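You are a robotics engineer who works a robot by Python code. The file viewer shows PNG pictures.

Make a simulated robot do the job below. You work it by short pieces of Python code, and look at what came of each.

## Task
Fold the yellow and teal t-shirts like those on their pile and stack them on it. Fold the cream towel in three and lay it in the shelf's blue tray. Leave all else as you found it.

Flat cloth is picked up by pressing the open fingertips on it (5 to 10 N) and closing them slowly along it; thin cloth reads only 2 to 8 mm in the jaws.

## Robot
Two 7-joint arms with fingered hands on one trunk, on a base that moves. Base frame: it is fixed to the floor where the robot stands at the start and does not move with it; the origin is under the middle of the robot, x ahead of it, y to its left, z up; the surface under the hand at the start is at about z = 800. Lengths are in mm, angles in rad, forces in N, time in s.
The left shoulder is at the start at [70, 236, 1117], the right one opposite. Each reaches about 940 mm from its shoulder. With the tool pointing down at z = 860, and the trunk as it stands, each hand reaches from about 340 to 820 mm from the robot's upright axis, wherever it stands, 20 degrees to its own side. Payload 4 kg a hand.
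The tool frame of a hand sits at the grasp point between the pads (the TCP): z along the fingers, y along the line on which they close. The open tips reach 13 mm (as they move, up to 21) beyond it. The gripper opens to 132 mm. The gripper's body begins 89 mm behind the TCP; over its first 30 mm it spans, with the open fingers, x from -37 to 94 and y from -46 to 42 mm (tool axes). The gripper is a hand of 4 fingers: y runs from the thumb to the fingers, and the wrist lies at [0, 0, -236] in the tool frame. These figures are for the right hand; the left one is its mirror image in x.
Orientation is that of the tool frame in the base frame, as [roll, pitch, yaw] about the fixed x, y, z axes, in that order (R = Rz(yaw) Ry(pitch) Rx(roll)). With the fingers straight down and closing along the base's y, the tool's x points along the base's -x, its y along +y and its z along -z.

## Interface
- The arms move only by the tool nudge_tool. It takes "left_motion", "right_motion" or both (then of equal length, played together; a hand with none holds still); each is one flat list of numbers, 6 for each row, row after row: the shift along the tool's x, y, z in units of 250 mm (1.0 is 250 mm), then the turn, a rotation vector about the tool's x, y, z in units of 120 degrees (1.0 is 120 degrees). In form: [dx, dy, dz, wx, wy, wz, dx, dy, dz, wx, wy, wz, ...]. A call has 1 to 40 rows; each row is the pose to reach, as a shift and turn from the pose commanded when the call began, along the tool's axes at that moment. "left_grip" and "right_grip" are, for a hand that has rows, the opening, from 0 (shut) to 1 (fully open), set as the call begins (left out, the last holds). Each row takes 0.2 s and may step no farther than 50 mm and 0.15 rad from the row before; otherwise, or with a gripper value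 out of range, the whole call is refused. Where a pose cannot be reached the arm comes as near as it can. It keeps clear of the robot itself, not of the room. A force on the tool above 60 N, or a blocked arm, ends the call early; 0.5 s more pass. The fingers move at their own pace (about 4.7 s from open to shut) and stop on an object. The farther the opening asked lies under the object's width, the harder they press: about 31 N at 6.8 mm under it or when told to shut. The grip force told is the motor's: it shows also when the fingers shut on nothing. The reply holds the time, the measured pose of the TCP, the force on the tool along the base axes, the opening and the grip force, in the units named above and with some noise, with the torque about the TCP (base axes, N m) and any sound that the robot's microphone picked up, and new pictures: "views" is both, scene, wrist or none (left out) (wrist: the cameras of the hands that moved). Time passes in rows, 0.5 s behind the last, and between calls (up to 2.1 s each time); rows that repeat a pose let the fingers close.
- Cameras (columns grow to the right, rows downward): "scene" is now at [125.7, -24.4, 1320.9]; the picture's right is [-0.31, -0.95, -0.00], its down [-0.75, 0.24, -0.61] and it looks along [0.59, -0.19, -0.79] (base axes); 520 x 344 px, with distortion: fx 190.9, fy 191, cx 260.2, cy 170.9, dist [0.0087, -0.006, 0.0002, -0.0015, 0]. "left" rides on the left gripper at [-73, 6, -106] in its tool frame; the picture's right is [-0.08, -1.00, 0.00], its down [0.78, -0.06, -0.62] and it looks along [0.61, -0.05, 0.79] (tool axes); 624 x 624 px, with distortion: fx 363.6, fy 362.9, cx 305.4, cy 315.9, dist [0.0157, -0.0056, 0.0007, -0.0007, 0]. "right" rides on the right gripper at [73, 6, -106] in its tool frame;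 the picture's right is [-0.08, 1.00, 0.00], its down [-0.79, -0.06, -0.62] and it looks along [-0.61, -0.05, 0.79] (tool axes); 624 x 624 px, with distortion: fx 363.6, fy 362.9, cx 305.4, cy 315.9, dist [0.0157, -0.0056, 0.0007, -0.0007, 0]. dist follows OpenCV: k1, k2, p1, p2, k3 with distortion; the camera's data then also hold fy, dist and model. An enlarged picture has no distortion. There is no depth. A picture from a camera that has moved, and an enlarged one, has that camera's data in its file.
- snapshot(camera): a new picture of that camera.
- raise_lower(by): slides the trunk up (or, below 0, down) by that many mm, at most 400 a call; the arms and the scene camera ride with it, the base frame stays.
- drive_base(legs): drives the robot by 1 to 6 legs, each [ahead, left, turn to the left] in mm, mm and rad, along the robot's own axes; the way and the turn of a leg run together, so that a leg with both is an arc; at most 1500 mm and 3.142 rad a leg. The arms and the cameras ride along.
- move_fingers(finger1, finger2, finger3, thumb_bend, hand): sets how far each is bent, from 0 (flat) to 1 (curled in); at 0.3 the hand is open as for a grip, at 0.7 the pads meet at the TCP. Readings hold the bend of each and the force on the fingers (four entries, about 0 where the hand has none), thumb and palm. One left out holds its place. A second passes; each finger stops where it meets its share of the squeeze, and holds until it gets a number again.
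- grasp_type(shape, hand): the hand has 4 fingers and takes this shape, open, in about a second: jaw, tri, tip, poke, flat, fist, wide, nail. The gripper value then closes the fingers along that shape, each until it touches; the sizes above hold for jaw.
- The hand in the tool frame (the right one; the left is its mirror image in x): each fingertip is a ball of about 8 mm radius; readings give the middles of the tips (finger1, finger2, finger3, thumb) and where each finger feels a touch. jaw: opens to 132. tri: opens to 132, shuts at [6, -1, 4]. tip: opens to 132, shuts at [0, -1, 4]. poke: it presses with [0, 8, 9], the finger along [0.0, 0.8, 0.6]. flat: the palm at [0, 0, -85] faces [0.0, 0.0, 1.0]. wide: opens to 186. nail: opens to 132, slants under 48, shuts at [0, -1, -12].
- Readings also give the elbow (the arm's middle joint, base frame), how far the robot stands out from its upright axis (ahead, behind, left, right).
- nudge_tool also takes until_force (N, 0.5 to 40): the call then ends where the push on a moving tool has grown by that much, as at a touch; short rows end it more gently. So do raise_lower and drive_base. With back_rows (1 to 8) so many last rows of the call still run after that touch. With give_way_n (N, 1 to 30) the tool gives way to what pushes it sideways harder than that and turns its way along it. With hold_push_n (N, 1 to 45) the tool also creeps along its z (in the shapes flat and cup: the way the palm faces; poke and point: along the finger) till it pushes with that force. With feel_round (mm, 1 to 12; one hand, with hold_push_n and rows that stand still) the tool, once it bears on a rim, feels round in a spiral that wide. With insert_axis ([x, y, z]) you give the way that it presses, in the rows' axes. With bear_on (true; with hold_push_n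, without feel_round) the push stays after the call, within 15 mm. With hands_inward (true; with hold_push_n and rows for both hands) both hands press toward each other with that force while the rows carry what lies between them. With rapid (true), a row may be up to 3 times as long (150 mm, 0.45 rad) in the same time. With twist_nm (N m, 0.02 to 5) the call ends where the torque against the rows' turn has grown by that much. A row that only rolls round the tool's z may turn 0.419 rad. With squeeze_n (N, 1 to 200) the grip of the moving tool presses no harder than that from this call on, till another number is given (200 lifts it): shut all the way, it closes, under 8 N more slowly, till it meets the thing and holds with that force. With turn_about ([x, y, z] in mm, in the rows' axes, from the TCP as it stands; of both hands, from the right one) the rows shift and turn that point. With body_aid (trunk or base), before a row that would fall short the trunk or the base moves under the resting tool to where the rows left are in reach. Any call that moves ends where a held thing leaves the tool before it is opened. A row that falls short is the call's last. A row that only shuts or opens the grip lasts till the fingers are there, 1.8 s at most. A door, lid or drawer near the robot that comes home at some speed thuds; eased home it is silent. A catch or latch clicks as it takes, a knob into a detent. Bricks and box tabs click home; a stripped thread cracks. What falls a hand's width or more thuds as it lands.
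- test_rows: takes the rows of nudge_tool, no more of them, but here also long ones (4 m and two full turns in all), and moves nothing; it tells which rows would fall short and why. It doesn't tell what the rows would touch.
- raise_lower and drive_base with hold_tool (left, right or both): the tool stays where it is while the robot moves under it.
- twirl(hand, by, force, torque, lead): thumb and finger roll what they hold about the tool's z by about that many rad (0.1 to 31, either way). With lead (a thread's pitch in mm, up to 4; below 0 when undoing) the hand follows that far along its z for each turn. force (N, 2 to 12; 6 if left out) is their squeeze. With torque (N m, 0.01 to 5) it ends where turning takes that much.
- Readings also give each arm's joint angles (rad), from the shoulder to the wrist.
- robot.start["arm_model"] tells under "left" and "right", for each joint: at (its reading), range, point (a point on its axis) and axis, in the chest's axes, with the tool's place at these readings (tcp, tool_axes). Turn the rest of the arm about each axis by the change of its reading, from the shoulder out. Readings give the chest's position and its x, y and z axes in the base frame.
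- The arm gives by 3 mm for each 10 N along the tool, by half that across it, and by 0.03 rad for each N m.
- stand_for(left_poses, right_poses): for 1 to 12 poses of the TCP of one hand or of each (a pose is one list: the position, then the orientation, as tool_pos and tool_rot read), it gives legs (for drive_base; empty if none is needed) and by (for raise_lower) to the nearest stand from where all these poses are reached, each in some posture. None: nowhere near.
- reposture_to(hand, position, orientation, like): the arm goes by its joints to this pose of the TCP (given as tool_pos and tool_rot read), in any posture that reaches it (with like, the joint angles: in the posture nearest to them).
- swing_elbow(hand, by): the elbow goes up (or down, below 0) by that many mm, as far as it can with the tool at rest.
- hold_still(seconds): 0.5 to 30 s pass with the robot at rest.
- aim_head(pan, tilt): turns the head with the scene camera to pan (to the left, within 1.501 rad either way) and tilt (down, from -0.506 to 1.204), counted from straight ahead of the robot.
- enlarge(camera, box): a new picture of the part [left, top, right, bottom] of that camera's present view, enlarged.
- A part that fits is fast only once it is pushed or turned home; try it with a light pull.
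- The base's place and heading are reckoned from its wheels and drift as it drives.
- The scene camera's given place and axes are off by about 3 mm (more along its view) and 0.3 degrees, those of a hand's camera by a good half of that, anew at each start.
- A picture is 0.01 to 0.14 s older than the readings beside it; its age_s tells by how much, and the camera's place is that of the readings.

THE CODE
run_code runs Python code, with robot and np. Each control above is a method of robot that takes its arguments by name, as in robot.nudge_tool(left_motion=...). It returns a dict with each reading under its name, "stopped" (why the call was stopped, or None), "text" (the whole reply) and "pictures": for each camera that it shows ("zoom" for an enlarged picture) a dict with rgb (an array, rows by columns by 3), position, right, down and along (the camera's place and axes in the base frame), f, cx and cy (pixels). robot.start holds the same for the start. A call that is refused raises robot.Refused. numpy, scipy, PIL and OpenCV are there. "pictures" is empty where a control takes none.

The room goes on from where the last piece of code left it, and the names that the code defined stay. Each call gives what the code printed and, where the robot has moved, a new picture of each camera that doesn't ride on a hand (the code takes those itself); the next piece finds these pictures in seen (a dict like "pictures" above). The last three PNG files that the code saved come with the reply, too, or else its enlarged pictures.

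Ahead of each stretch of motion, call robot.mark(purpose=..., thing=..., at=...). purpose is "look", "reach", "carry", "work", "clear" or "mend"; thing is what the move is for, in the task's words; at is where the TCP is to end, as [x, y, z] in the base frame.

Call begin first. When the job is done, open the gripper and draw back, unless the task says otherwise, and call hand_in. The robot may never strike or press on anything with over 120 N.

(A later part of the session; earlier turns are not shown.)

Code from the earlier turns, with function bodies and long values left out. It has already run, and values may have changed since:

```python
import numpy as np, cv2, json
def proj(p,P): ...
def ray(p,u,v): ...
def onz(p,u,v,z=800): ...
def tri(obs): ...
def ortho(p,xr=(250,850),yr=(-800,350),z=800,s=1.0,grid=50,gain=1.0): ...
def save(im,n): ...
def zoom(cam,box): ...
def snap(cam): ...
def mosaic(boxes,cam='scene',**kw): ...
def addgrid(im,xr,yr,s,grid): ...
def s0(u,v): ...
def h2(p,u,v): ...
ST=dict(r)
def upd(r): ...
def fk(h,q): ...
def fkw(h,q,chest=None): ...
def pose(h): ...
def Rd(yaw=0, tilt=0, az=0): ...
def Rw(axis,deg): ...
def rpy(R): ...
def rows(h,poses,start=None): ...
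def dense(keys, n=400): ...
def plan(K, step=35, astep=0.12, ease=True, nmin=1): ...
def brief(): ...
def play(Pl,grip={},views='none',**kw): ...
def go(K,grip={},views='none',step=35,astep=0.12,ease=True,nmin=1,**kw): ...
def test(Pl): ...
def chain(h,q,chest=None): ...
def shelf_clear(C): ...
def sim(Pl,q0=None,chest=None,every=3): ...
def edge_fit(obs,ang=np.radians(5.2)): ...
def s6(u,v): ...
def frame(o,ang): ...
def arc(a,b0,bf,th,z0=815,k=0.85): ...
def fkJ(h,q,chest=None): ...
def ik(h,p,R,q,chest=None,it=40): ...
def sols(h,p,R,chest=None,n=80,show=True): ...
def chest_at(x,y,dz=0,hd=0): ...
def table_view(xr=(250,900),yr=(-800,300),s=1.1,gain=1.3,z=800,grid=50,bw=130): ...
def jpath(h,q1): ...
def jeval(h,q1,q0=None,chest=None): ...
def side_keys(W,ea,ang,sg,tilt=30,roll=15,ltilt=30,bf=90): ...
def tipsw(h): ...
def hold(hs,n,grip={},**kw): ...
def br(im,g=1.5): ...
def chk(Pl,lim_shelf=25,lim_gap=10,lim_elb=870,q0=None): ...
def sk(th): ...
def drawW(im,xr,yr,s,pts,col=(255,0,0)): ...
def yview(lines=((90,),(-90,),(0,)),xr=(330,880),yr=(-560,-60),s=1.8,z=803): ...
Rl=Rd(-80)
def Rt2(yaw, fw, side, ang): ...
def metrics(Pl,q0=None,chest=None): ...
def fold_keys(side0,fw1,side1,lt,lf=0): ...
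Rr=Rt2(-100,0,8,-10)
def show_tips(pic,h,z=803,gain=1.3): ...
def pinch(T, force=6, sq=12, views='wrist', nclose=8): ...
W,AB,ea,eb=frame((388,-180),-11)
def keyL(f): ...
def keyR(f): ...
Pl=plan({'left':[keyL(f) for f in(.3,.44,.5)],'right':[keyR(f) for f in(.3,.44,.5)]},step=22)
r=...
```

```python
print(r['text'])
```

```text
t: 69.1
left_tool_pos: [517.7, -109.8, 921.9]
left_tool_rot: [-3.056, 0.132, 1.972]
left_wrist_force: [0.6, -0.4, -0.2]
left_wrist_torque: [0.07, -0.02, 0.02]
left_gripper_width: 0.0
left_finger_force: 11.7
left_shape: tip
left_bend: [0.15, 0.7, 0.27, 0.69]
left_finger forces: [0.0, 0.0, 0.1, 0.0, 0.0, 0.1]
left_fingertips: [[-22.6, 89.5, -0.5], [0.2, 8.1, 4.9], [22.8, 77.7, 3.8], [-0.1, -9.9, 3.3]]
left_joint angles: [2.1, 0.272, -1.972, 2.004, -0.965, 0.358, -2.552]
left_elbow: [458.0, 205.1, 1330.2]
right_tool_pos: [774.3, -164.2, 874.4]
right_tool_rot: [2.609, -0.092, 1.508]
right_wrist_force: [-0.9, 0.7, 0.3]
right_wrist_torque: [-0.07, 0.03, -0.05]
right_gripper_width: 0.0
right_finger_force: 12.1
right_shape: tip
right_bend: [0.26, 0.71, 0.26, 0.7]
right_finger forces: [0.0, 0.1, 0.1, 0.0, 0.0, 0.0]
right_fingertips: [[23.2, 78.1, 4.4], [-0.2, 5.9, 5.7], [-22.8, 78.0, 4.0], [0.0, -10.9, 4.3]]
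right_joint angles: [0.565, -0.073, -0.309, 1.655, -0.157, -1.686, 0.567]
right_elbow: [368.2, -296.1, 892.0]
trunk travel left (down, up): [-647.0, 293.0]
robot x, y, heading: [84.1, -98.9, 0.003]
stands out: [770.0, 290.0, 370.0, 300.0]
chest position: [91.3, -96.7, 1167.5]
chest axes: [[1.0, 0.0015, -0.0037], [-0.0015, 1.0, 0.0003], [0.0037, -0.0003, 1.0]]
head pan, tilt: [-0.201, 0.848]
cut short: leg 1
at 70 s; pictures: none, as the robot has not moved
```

```python
def swivel(h,q,p,R,n=14,d=0.12):
    out=[]; q=np.array(q)
    _,_,_,J=fkJ(h,q); v=np.linalg.svd(J)[2][-1]
    for sg in (1,-1):
        qq=q.copy(); vv=v*sg; L=[]
        for i in range(n):
            _,_,_,J=fkJ(h,qq); w=np.linalg.svd(J)[2][-1]; w*=np.sign(w@vv); vv=w
            qq,e=ik(h,p,R,qq+d*w); L.append(qq.copy())
        out.append(L)
    return out[1][::-1]+[q]+out[0]
fam=swivel('right',ST['right_joint angles'],*pose('right'),n=9,d=0.25)
for q in fam:
    C=chain('right',q); print(np.round(q,2),np.round(C[9]),round(shelf_clear(C)))
for yaw1,lt,sd in [(-55,18,8),(-30,28,8),(-30,28,-5),(-10,30,0)]:
    def kL(f): g=(f-.5)*2; return (keyL(f)[0],Rt2(-67+(yaw1+67)*min(1,1.5*g),0,-9-(lt-9)*min(1,1.5*g),-10))
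    def kR(f): g=(f-.5)*2; return (keyR(f)[0],Rt2(-95,30-5*g,8+(sd-8)*g,-10))
    Pl=plan({'left':[kL(f) for f in(.58,.7,.85,1)],'right':[kR(f) for f in(.58,.7,.85,1)]},step=22); print(yaw1,lt,sd); chk(Pl)
```

```text
[ 0.79  0.   -0.75  1.44  1.45 -1.78 -0.61] [ 421. -311.  940.] 35
[ 0.78  0.   -0.73  1.46  1.39 -1.77 -0.57] [ 418. -310.  936.] 35
[ 0.73 -0.   -0.68  1.51  1.21 -1.74 -0.43] [ 408. -310.  925.] 35
[ 0.69 -0.01 -0.63  1.55  1.02 -1.71 -0.28] [ 399. -310.  916.] 35
[ 0.66 -0.01 -0.58  1.58  0.83 -1.7  -0.14] [ 391. -310.  909.] 35
[ 0.63 -0.02 -0.53  1.61  0.63 -1.69  0.  ] [ 384. -309.  903.] 35
[ 0.6  -0.03 -0.47  1.63  0.44 -1.68  0.14] [ 378. -307.  898.] 35
[ 0.58 -0.04 -0.42  1.64  0.24 -1.68  0.28] [ 373. -304.  895.] 35
[ 0.57 -0.06 -0.36  1.64  0.04 -1.68  0.43] [ 370. -300.  893.] 35
[ 0.56 -0.07 -0.31  1.66 -0.16 -1.69  0.57] [ 368. -296.  892.] 33
[ 0.57 -0.1  -0.25  1.63 -0.35 -1.68  0.71] [ 370. -290.  894.] 35
[ 0.58 -0.12 -0.19  1.62 -0.55 -1.69  0.85] [ 373. -284.  897.] 35
[ 0.6  -0.14 -0.14  1.59 -0.74 -1.7   0.99] [ 377. -278.  901.] 35
[ 0.62 -0.17 -0.09  1.56 -0.94 -1.71  1.13] [ 382. -271.  907.] 35
[ 0.65 -0.19 -0.03  1.53 -1.13 -1.73  1.28] [ 388. -264.  914.] 35
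[ 0.68 -0.22  0.02  1.48 -1.31 -1.75  1.42] [ 395. -256.  923.] 35
[ 0.7  -0.25  0.07  1.44 -1.45 -1.78  1.52] [ 400. -248.  930.] 35
[ 0.7  -0.25  0.07  1.44 -1.45 -1.78  1.51] [ 400. -248.  930.] 35
[ 0.7  -0.25  0.07  1.44 -1.45 -1.78  1.51] [ 400. -248.  930.] 35
-55 18 8
n 9 {'gap': 1, 'shelf': 35, 'elb': 875, 'err': 0} NOT OK left hand would fall short: row 2, 3, 4, 5, 6, 7, 8, 9 (row 2: the arm would meet the other arm; short by 22.0 mm and 0.07 rad; the last pose is in reach with the trunk moved by 50.0 mm; with body_aid the robot looks for a place from which the rows are in reach)
-30 28 8
n 11 {'gap': 18, 'shelf': 35, 'elb': 875, 'err': 0} OK 
-30 28 -5
n 11 {'gap': 18, 'shelf': 34, 'elb': 893, 'err': 0} NOT OK left hand would fall short: row 2 (row 2: the arm would meet the other arm; short by 11.0 mm and 0.105 rad; another posture of the arm reaches the last pose; with body_aid the robot looks for a place from which the rows are in reach)
-10 30 0
n 14 {'gap': 22, 'shelf': 35, 'elb': 886, 'err': 0} OK
at 70 s; pictures: scene
```

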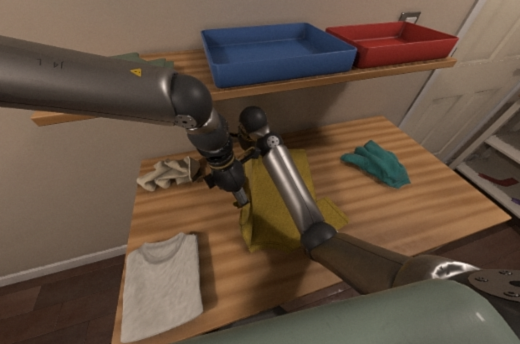

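```python
yaw1,lt,sd=-28,28,4
def kL(f): g=(f-.5)*2; return (keyL(f)[0]+[0,0,3*g],Rt2(-67+(yaw1+67)*min(1,1.8*g),0,-9-(lt-9)*min(1,1.5*g),-10))
def kR(f): g=(f-.5)*2; return (keyR(f)[0]+[0,0,3*g],Rt2(-95,30-7*g,8+(sd-8)*g,-10))
Pl=plan({'left':[kL(f) for f in(.58,.7,.85,1)],'right':[kR(f) for f in(.58,.7,.85,1)]},step=20)
if chk(Pl):
    r=play(Pl,views='wrist'); brief()
    save(br(r['pictures']['left']['rgb'],1.3),'a.png'); save(br(r['pictures']['right']['rgb'],1.6),'b.png'); save(yview(xr=(330,900),yr=(-520,100),s=1.6),'c.png')
```

```text
n 12 {'gap': 16, 'shelf': 35, 'elb': 884, 'err': 0} OK 
left [ 496. -218.  839.] F [-8.2, -1.2, 31.7] w 0.0 gf 12.6 q [ 1.74  0.19 -1.9   1.89 -0.82  0.07 -1.9 ] elb [500.1, 176.3, 1215.9]
right [ 764. -218.  825.] F [-1.0, 0.7, 1.6] w 0.0 gf 11.7 q [ 0.53 -0.05 -0.2   1.59 -0.18 -1.72  0.48] elb [358.1, -307.1, 884.0]
at 74 s; pictures: scene, a.png, b.png, c.png
```

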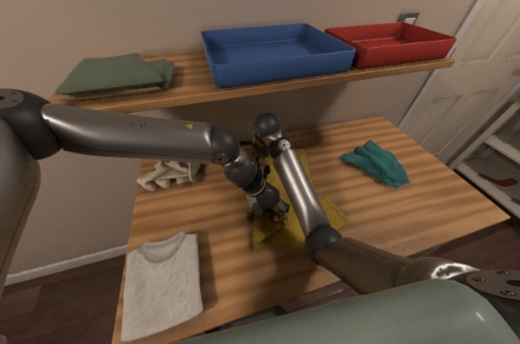

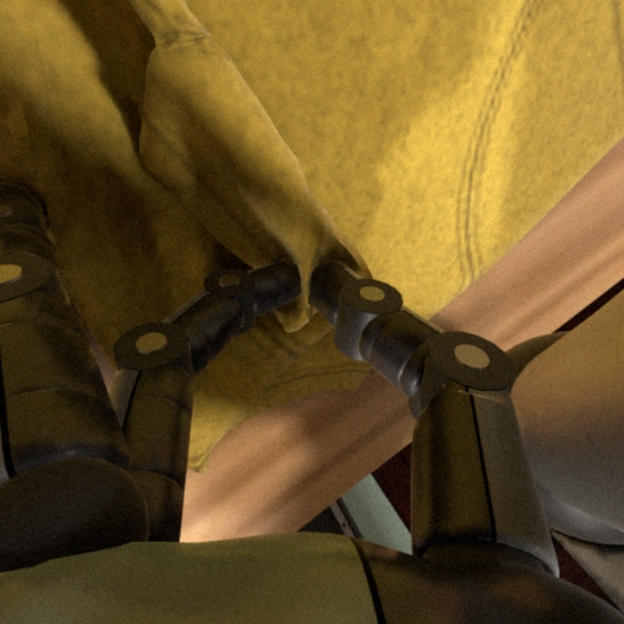

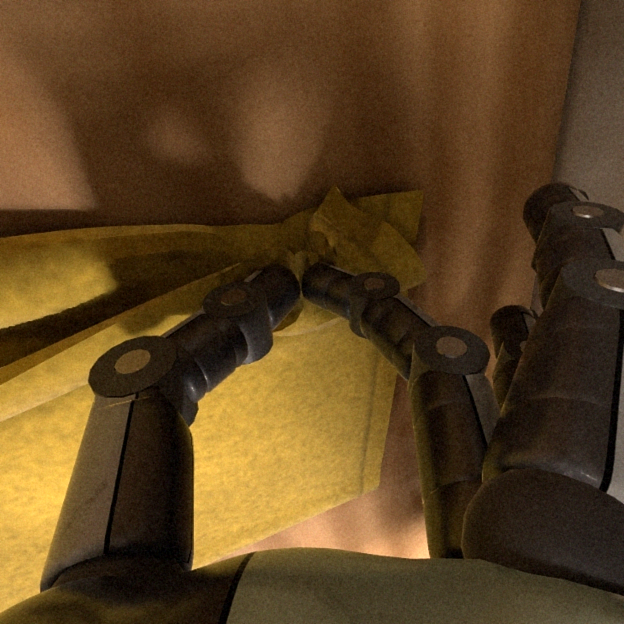

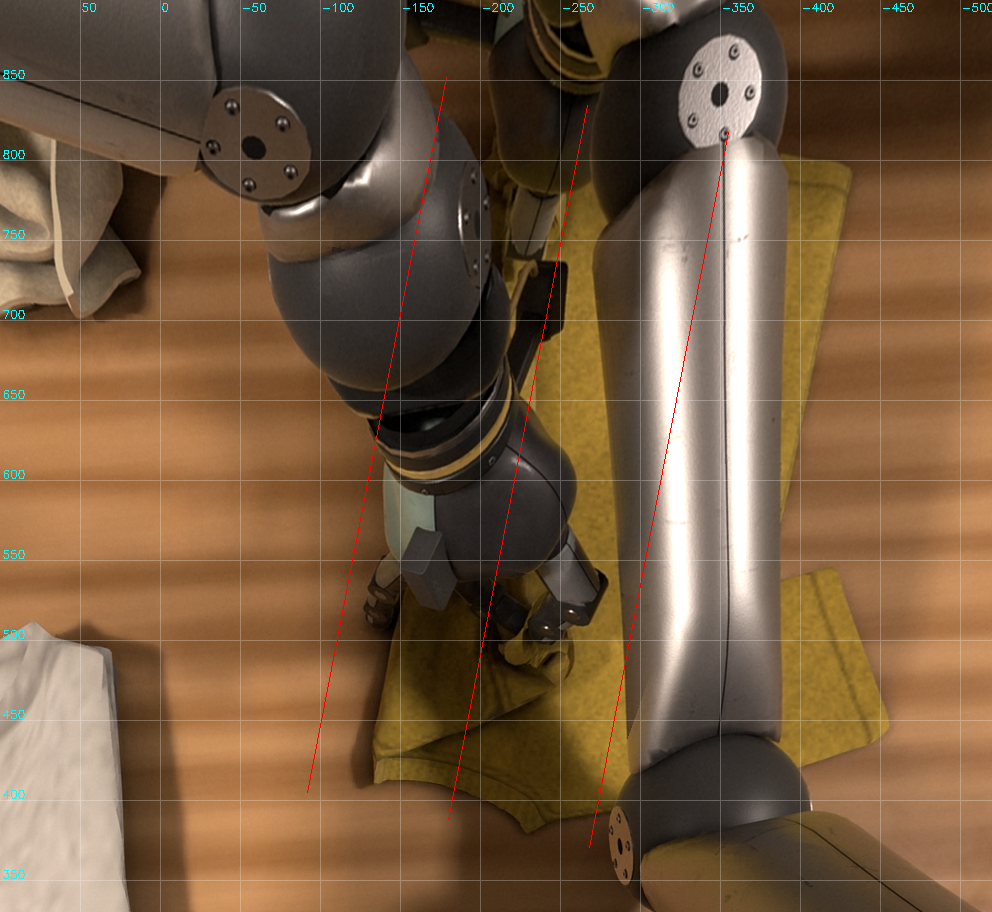

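```python
robot.mark(purpose='mend',thing='yellow t-shirt, left flap',at=[496,-218,846])
pL,RL=pose('left')
r=go({'left':[(pL+[0,2,7],Rt2(-32,0,-22,-10))]},step=8,ease=False,nmin=2); brief()
save(br(zoom('left',[0,0,420,420])['rgb'],1.8),'a.png'); save(br(zoom('right',[0,130,450,480])['rgb'],2.2),'b.png')
save(cv2.resize(br(zoom('scene',[235,195,325,260])['rgb'],1.8),None,fx=2,fy=2),'c.png')
```

```text
left [ 496. -214.  840.] F [-5.7, 2.0, 17.5] w 0.0 gf 12.3 q [ 1.75  0.19 -1.91  1.89 -0.82  0.1  -1.98] elb [499.1, 177.0, 1220.0]
right [ 764. -218.  825.] F [-0.6, 0.5, 1.2] w 0.0 gf 12.5 q [ 0.53 -0.05 -0.2   1.6  -0.18 -1.72  0.48] elb [358.1, -306.1, 884.1]
at 75 s; pictures: scene, a.png, b.png, c.png
```

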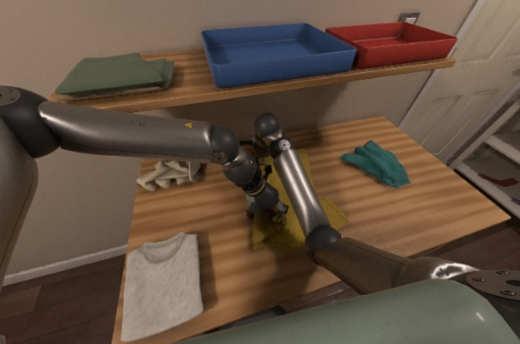

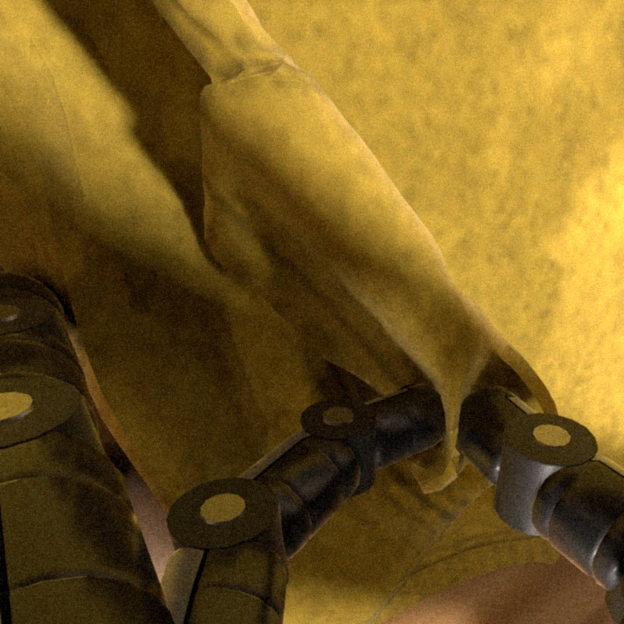

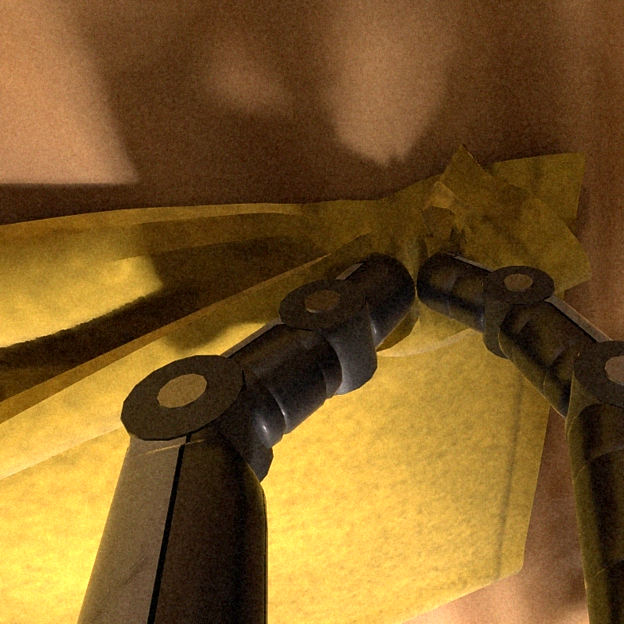

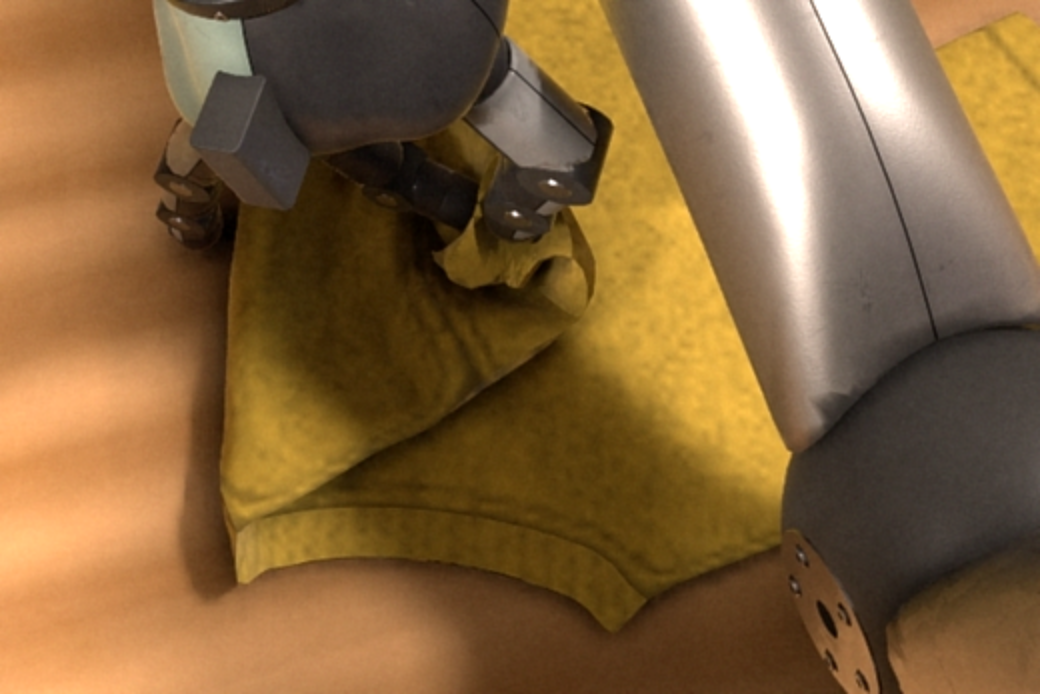

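```python
Rp=snap('right'); Lp=snap('left')
for nm,uv,z in [('crease hem',(420,192),808),('crease',(220,228),808),('crease near',(0,240),808),('hem R corner',(378,490),802),('hem',(395,370),802),('flap corner',(335,187),820),('flap hem',(426,278),815),('crest',(0,425),812)]:
    P=onz(Rp,*uv,z); print(nm,np.round(P),np.round(AB(*P[:2])))
print(np.round(tipsw('left')),np.round(tipsw('right')))
im=ortho(Rp,(600,880),(-460,-100),z=806,s=2.6,gain=2.0,grid=20)
for b in (90,0,-90): drawW(im,(600,880),(-460,-100),2.6,[W(0,b),W(455,b)])
save(im,'a.png')
```

```text
crease hem [ 826. -203.  808.] [435.  61.]
crease [ 745. -192.  808.] [353.  56.]
crease near [ 687. -177.  808.] [293.  60.]
hem R corner [ 799. -435.  802.] [ 452. -172.]
hem [ 817. -308.  802.] [445. -44.]
flap corner [ 783. -186.  820.] [389.  69.]
flap hem [ 825. -241.  815.] [441.  24.]
crest [ 654. -233.  812.] [271.  -1.]
[[ 561. -156.  810.]
 [ 500. -210.  832.]
 [ 522. -133.  805.]
 [ 490. -223.  840.]] [[ 839. -201.  853.]
 [ 772. -218.  822.]
 [ 835. -247.  852.]
 [ 756. -217.  817.]]
at 75 s; pictures: a.png
```

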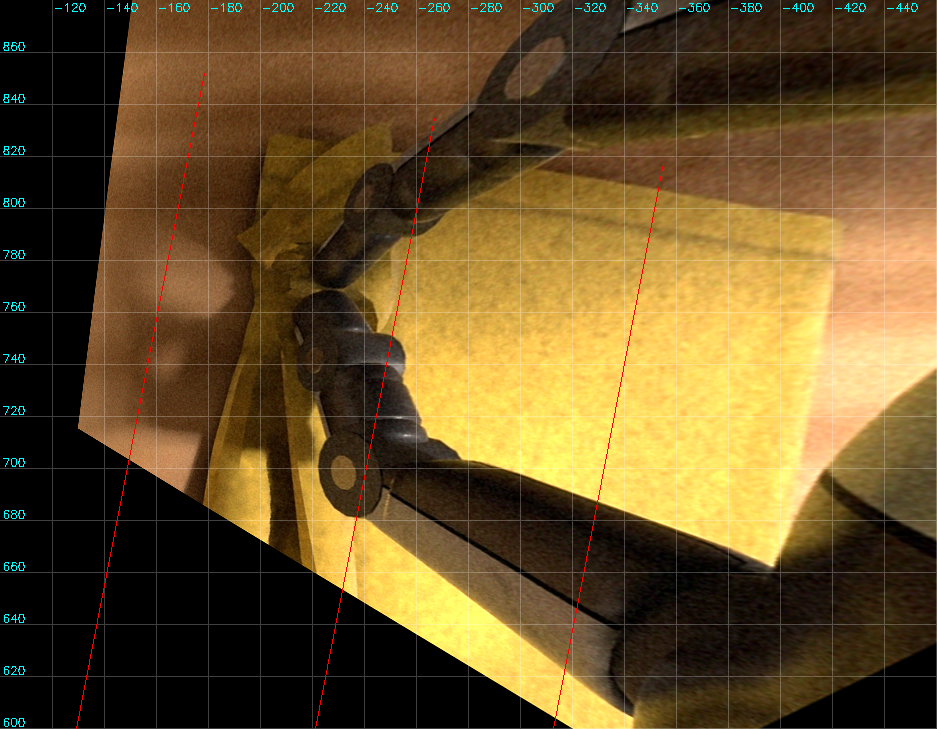

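```python
robot.mark(purpose='mend',thing='yellow t-shirt, refold left side',at=W(114,70,866).tolist())
K={'left':[(W(114,25,880),Rt2(-36,0,-18,-10)),(W(114,85,893),Rt2(-52,0,-8,-10)),(W(114,135,872),Rt2(-68,0,-3,-10)),(W(114,163,852),Rt2(-75,0,0,-10))],
   'right':[(W(376,55,848),Rt2(-96,22,3,-10)),(W(376,85,857),Rt2(-97,20,2,-10)),(W(376,112,848),Rt2(-98,17,0,-10)),(W(376,130,836),Rt2(-99,14,0,-10))]}
Pl=plan(K,step=24)
if chk(Pl):
    r=play(Pl,views='wrist'); brief()
    save(br(r['pictures']['left']['rgb'],1.3),'a.png'); save(br(r['pictures']['right']['rgb'],1.6),'b.png'); save(yview(xr=(330,900),yr=(-520,100),s=1.6),'c.png')
```

```text
n 11 {'gap': 8, 'shelf': 33, 'elb': 888, 'err': 0} NOT OK
at 75 s; pictures: scene
```

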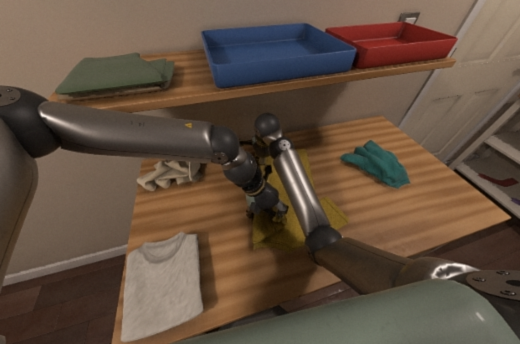

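```python
if chk(Pl,lim_gap=5):
    r=play(Pl,views='wrist'); brief()
    save(br(r['pictures']['left']['rgb'],1.3),'a.png'); save(br(r['pictures']['right']['rgb'],1.6),'b.png'); save(yview(xr=(330,900),yr=(-520,100),s=1.6),'c.png')
```

```text
n 11 {'gap': 8, 'shelf': 33, 'elb': 888, 'err': 0} OK 
left [536. -44. 838.] F [-0.1, -0.4, 0.1] w 0.0 gf 5.2 q [ 1.83  0.36 -1.93  1.96 -1.19  0.13 -2.9 ] elb [483.0, 236.2, 1242.3]
right [ 781. -124.  835.] F [-0.1, 0.1, 0.1] w 0.0 gf 11.5 q [ 0.77 -0.19 -0.34  1.23 -0.11 -1.8   0.64] elb [415.1, -256.1, 944.9]
at 79 s; pictures: scene, a.png, b.png, c.png
```

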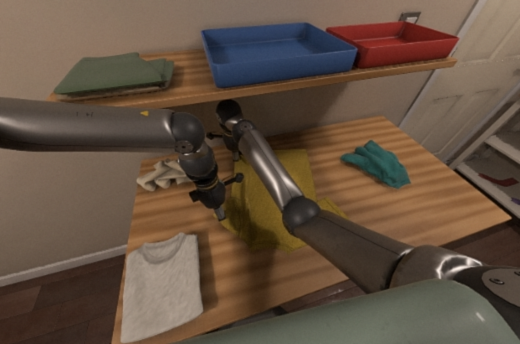

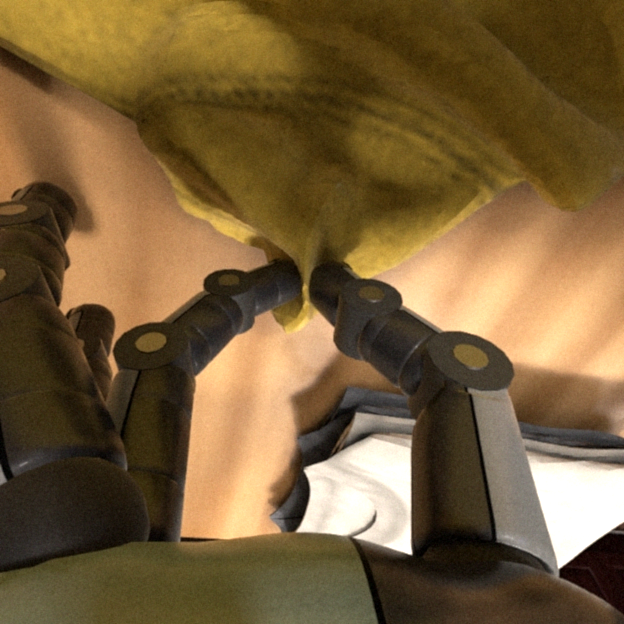

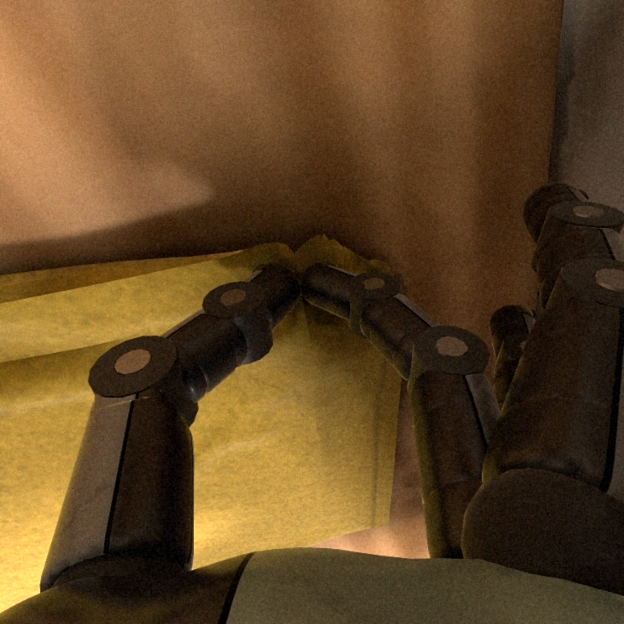

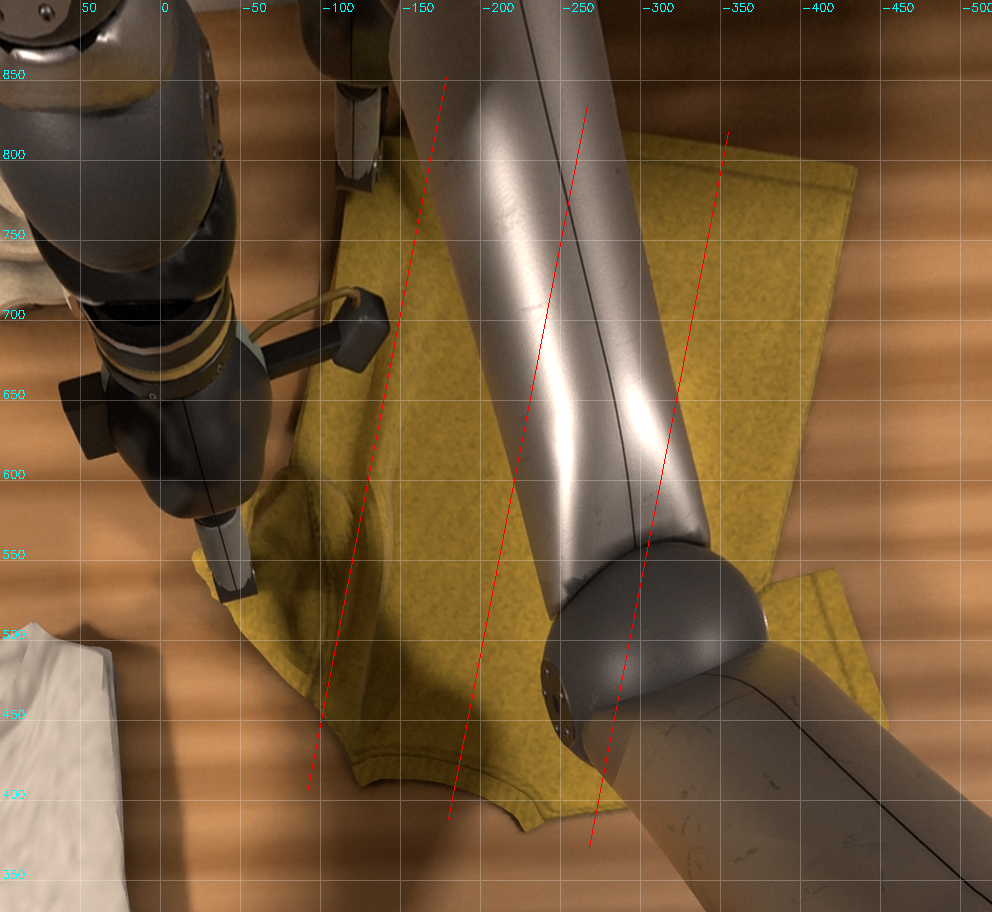

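```python
K={'left':[(W(114,196,828),Rt2(-75,0,0,-10))],'right':[(W(376,141,826),Rt2(-99,12,0,-10))]}
Pl=plan(K,step=12)
if chk(Pl,lim_gap=5):
    r=play(Pl,views='wrist'); brief()
    save(br(r['pictures']['left']['rgb'],1.3),'a.png'); save(br(r['pictures']['right']['rgb'],1.6),'b.png'); save(yview(xr=(330,900),yr=(-520,100),s=1.6),'c.png')
```

```text
n 5 {'gap': 69, 'shelf': 46, 'elb': 947, 'err': 0} OK 
left [538.  -9. 828.] F [0.2, -0.3, 0.2] w 0.0 gf 5.5 q [ 1.83  0.4  -1.97  1.99 -1.22  0.09 -2.9 ] elb [479.0, 249.9, 1239.9]
right [ 784. -113.  826.] F [-0.3, 0.2, 0.2] w 0.0 gf 12.0 q [ 0.8  -0.21 -0.33  1.14 -0.1  -1.78  0.64] elb [420.0, -247.9, 954.2]
at 81 s; pictures: scene, a.png, b.png, c.png
```

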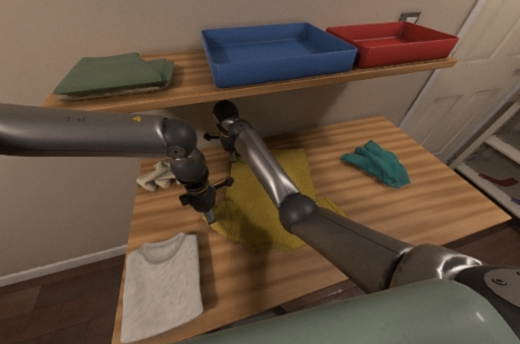

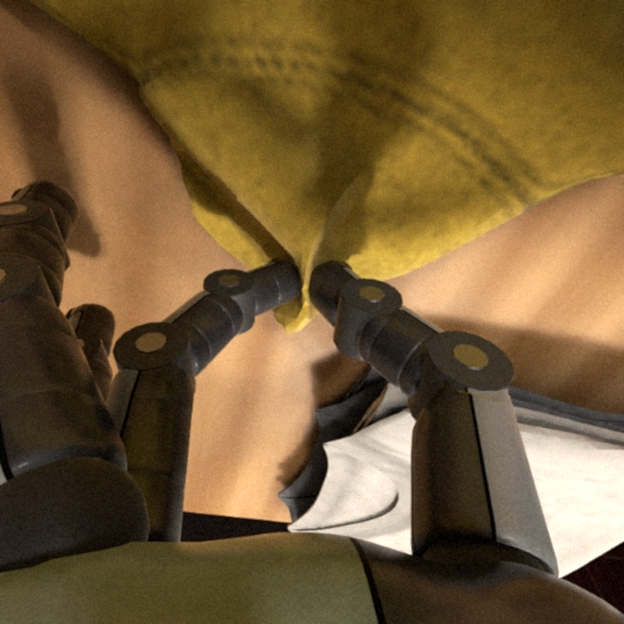

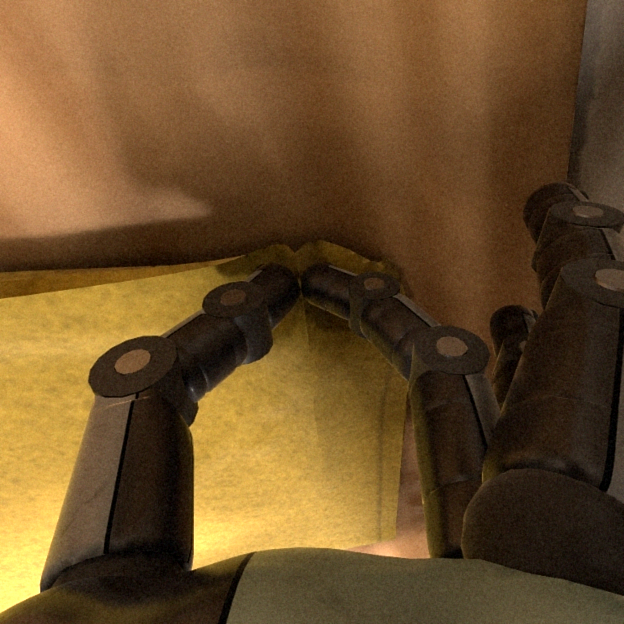

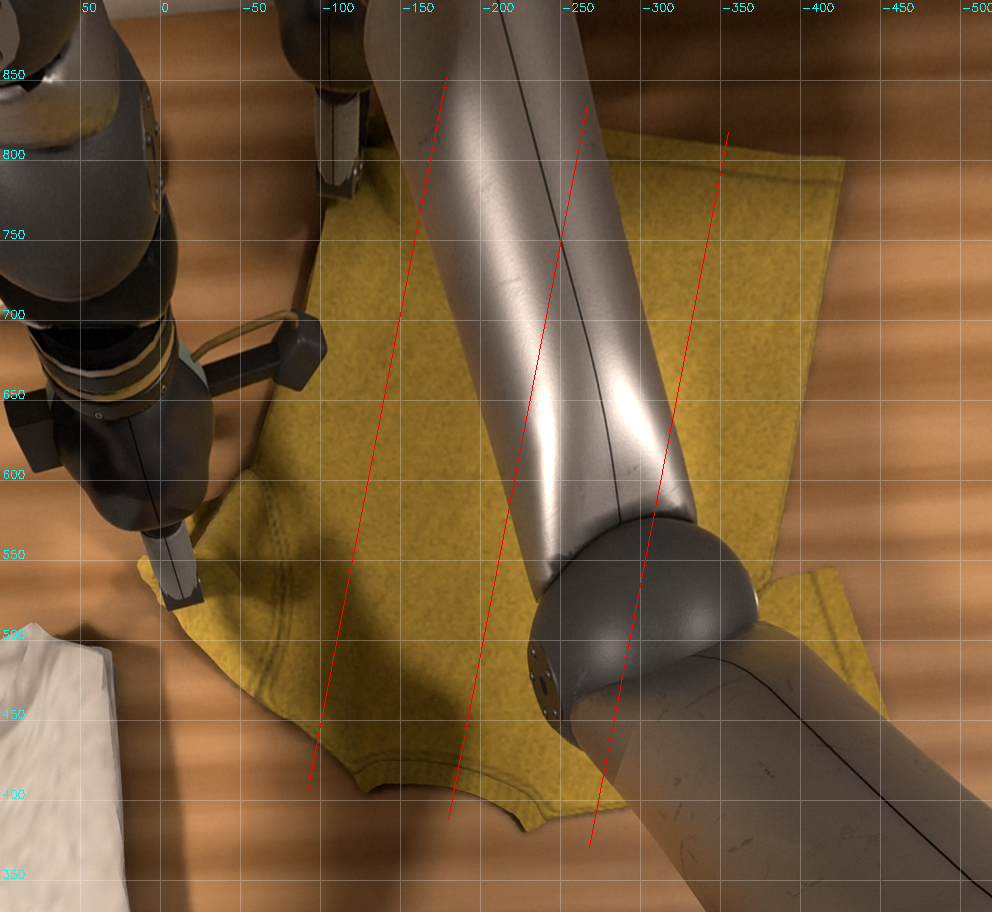

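```python
W,AB,ea,eb=frame((390,-180),-10.7)
print(AB(*pose('left')[0][:2]),AB(*pose('right')[0][:2]))
def lowkeys(sd=20,lt=0,yaw1=-40):
    Lk=[(W(114,b,z),Rt2(-75+(yaw1+75)*f,0,-lt*f,-10)) for b,z,f in[(176,850,.1),(140,864,.35),(95,868,.65),(50,862,.9),(12,842,1)]]
    Rk=[(W(376,b,z),Rt2(-99,12+12*f,sd*f,-10)) for b,z,f in[(130,836,.2),(112,843,.45),(90,844,.7),(68,840,.9),(52,831,1)]]
    return Lk,Rk
for dy in (0,-70,-110):
    qq={h:np.array(ST[h+'_joint angles']) for h in('left','right')}
    for s in np.linspace(0,1,8):
        ch=(np.array(ST['chest position'])+[0,dy*s,0],np.array(ST['chest axes']).T)
        for h in qq: qq[h],e=ik(h,*pose(h),qq[h],ch)
    print(dy,np.round(qq['right'],2),np.round(qq['left'],2),e)
    for sd in (0,20):
        Lk,Rk=lowkeys(sd); Pl=plan({'left':Lk,'right':Rk},step=20); m,q=metrics(Pl,qq,ch); print('  ',sd,m,np.round(q['right'],2),np.round(chain('right',q['right'],ch)[9]))
```

```text
(113.5183134212897, 195.2717914036378) (374.64865065077345, 138.77261460949234)
0 [ 0.81 -0.21 -0.32  1.13 -0.1  -1.78  0.64] [ 1.82  0.4  -1.97  1.97 -1.21  0.1  -2.9 ] 0.044668972129400276
   0 {'gap': -21, 'shelf': 43, 'elb': 896, 'err': 0} [ 0.59 -0.02 -0.34  1.54 -0.14 -1.74  0.62] [ 376. -313.  896.]
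   20 {'gap': -21, 'shelf': 46, 'elb': 883, 'err': 0} [ 0.47 -0.28  0.12  1.64 -0.22 -1.62  0.33] [ 338. -239.  883.]
-70 [ 0.89 -0.31 -0.4   0.94 -0.05 -1.7   0.71] [ 2.11  0.43 -2.37  2.08 -0.87  0.17 -2.94] 0.1849647839906734
   0 {'gap': -1, 'shelf': 43, 'elb': 912, 'err': 0} [ 0.66 -0.08 -0.49  1.44 -0.09 -1.72  0.72] [ 392. -359.  912.]
   20 {'gap': 10, 'shelf': 46, 'elb': 884, 'err': 0} [ 0.48 -0.26 -0.08  1.58 -0.18 -1.57  0.48] [ 340. -308.  884.]
-110 [ 0.98 -0.38 -0.4   0.77 -0.14 -1.63  0.84] [ 2.21  0.45 -2.55  2.11 -0.75  0.19 -2.98] 0.2912864092941856
   0 {'gap': 14, 'shelf': 43, 'elb': 924, 'err': 0} [ 0.7  -0.13 -0.52  1.35 -0.2  -1.71  0.88] [ 401. -379.  924.]
   20 {'gap': 34, 'shelf': 46, 'elb': 890, 'err': 0} [ 0.51 -0.26 -0.15  1.52 -0.31 -1.54  0.69] [ 348. -348.  890.]
at 81 s; pictures: none, as the robot has not moved
```

```python
def tipmin(Pl):
    return {h:round(float(min((np.array(ST[h+'_fingertips'])@R.T+p)[:,2].min() for p,R in P)-8)) for h,P in Pl.items()}
def lowkeys(sd,lt,yaw1,zl):
    Lk=[(W(114,b,z),Rt2(-75+(yaw1+75)*f,0,-lt*g,-10)) for b,z,f,g in[(176,850,.1,0),(140,864,.4,.2),(95,868,.8,.6),(50,864,1,.95),(12,zl,1,1)]]
    Rk=[(W(375,b,z),Rt2(-99,12+10*f,sd*f,-10)) for b,z,f in[(128,836,.2),(110,843,.45),(88,844,.7),(66,840,.9),(50,832,1)]]
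    return Lk,Rk
for a in [(5,25,-28,852),(12,25,-28,852),(5,22,-10,856),(5,30,-80,846),(5,35,-70,850)]:
    Lk,Rk=lowkeys(*a); Pl=plan({'left':Lk,'right':Rk},step=20); print(a,tipmin(Pl)); chk(Pl,lim_gap=5)
```

```text
(5, 25, -28, 852) {'left': 806, 'right': 815}
n 14 {'gap': 21, 'shelf': 43, 'elb': 891, 'err': 0} OK 
(12, 25, -28, 852) {'left': 806, 'right': 815}
n 14 {'gap': 20, 'shelf': 43, 'elb': 885, 'err': 0} OK 
(5, 22, -10, 856) {'left': 815, 'right': 815}
n 15 {'gap': 15, 'shelf': 43, 'elb': 891, 'err': 0} OK 
(5, 30, -80, 846) {'left': 811, 'right': 815}
n 13 {'gap': 30, 'shelf': 43, 'elb': 891, 'err': 0} OK 
(5, 35, -70, 850) {'left': 805, 'right': 815}
n 12 {'gap': 36, 'shelf': 43, 'elb': 891, 'err': 0} OK
at 81 s; pictures: scene
```

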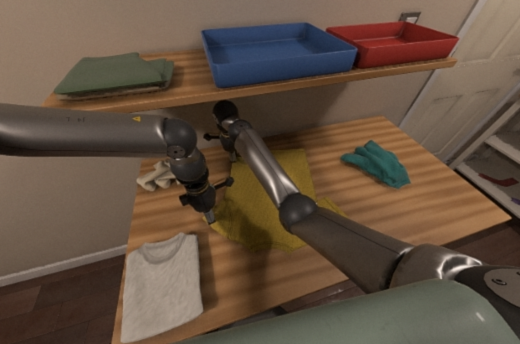

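```python
robot.mark(purpose='work',thing='yellow t-shirt, fold left side in',at=W(114,12,848).tolist())
Lk,Rk=lowkeys(10,27,-84,850)
Lk[-1]=(W(114,25,854),Lk[-1][1]); Rk[-1]=(W(375,56,835),Rk[-1][1])
Pl=plan({'left':Lk,'right':Rk},step=18); print(tipmin(Pl))
if chk(Pl,lim_gap=5):
    r=play(Pl,views='wrist'); brief()
    save(br(r['pictures']['left']['rgb'],1.5),'a.png'); save(br(r['pictures']['right']['rgb'],1.8),'b.png'); save(yview(xr=(330,900),yr=(-520,100),s=1.6),'c.png')
```

```text
{'left': 820, 'right': 815}
n 13 {'gap': 32, 'shelf': 43, 'elb': 888, 'err': 0} OK 
left [ 506. -178.  855.] F [0.3, -0.1, 0.0] w 0.0 gf 5.1 q [ 1.72  0.36 -1.84  1.97 -0.85  0.1  -2.99] elb [489.9, 235.1, 1207.0]
right [ 769. -196.  835.] F [-0.3, 0.3, 0.2] w 0.0 gf 12.2 q [ 0.53 -0.14 -0.12  1.59 -0.17 -1.72  0.48] elb [358.0, -279.1, 887.1]
at 84 s; pictures: scene, a.png, b.png, c.png
```

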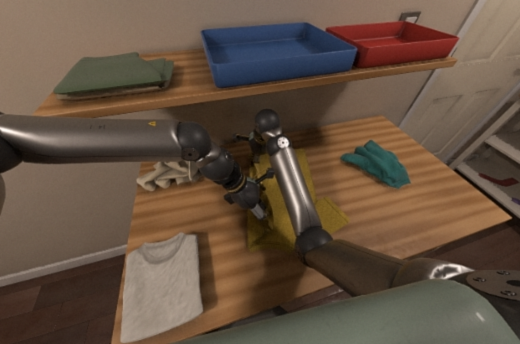

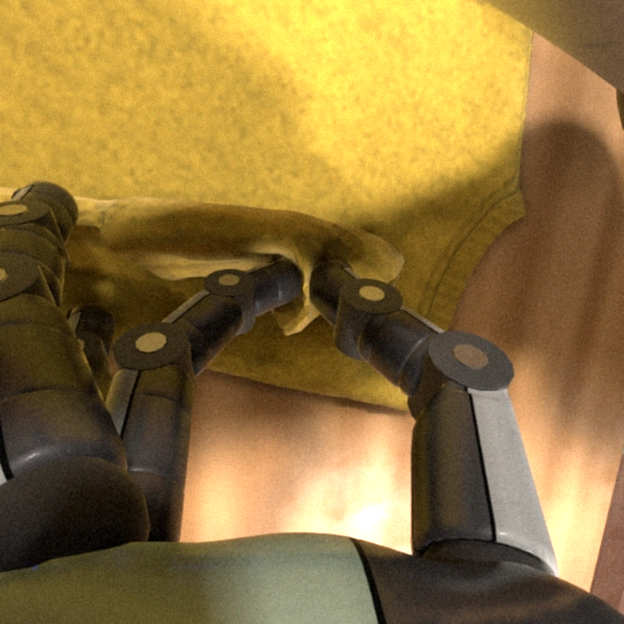

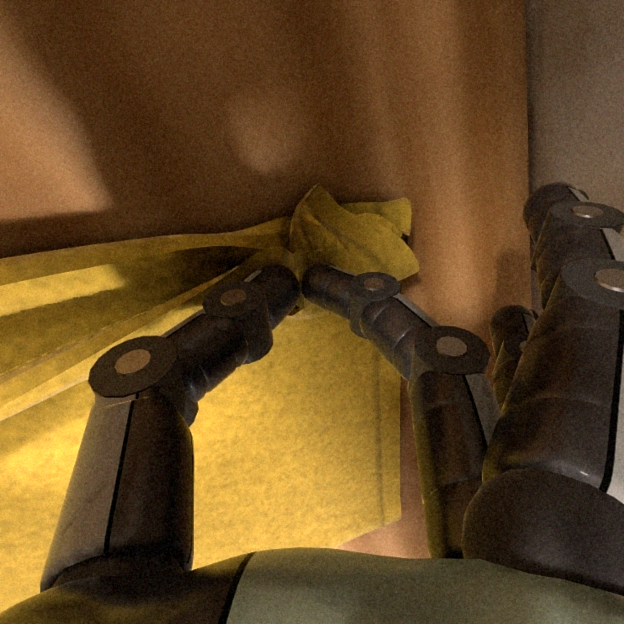

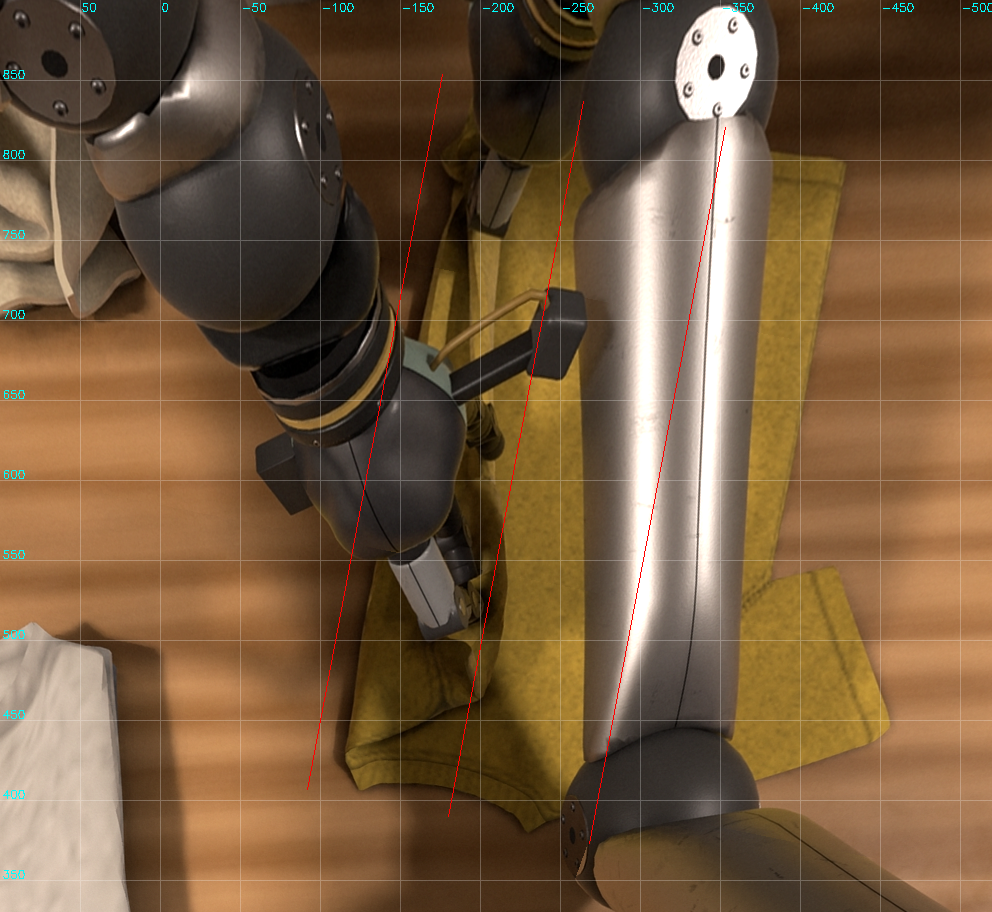

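```python
Rr=Rt2(-99,22,22,-10)
Pl=plan({'right':[(W(378,44,836),Rt2(-99,22,16,-10)),(W(380,30,828),Rr)],'left':[(W(114,18,853),pose('left')[1]),(W(114,10,852),pose('left')[1])]},step=10); print(tipmin(Pl))
if chk(Pl,lim_gap=5):
    r=play(Pl,views='wrist'); brief()
    save(br(r['pictures']['left']['rgb'],1.5),'a.png'); save(br(r['pictures']['right']['rgb'],1.8),'b.png'); save(yview(xr=(330,900),yr=(-520,100),s=1.6),'c.png')
```

```text
{'right': 812, 'left': 821}
n 5 {'gap': 24, 'shelf': 56, 'elb': 886, 'err': 0} NOT OK right hand would fall short: row 3, 4, 5 (row 3: the arm would meet the robot's body; short by 8.0 mm and 0.052 rad; another posture of the arm reaches the last pose; with body_aid the robot looks for a place from which the rows are in reach)
at 84 s; pictures: scene
```

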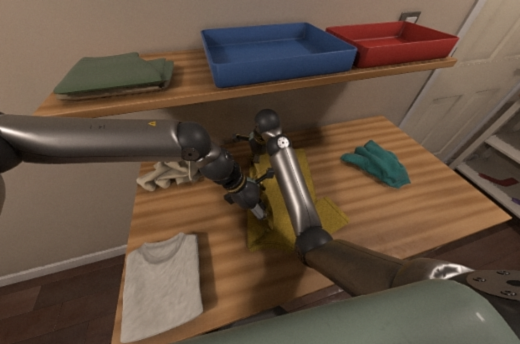

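```python
Rr=Rt2(-99,20,10,-10)
Pl=plan({'right':[(W(378,44,836),Rt2(-99,21,10,-10)),(W(380,30,828),Rr)],'left':[(W(114,18,853),pose('left')[1]),(W(114,10,852),pose('left')[1])]},step=10); print(tipmin(Pl))
if chk(Pl,lim_gap=5):
    r=play(Pl,views='wrist'); brief()
    save(br(r['pictures']['left']['rgb'],1.5),'a.png'); save(br(r['pictures']['right']['rgb'],1.8),'b.png'); save(yview(xr=(330,900),yr=(-520,100),s=1.6),'c.png')
```

```text
{'right': 812, 'left': 821}
n 5 {'gap': 31, 'shelf': 56, 'elb': 889, 'err': 0} OK 
left [ 505. -191.  852.] F [0.4, -0.2, 0.0] w 0.0 gf 5.6 q [ 1.71  0.33 -1.84  1.95 -0.84  0.09 -2.97] elb [493.1, 222.0, 1205.0]
right [ 770. -221.  828.] F [-0.6, 0.7, 1.0] w 0.0 gf 12.5 q [ 0.53 -0.14 -0.04  1.58 -0.18 -1.73  0.42] elb [359.0, -280.1, 887.0]
at 85 s; pictures: scene, a.png, b.png, c.png
```

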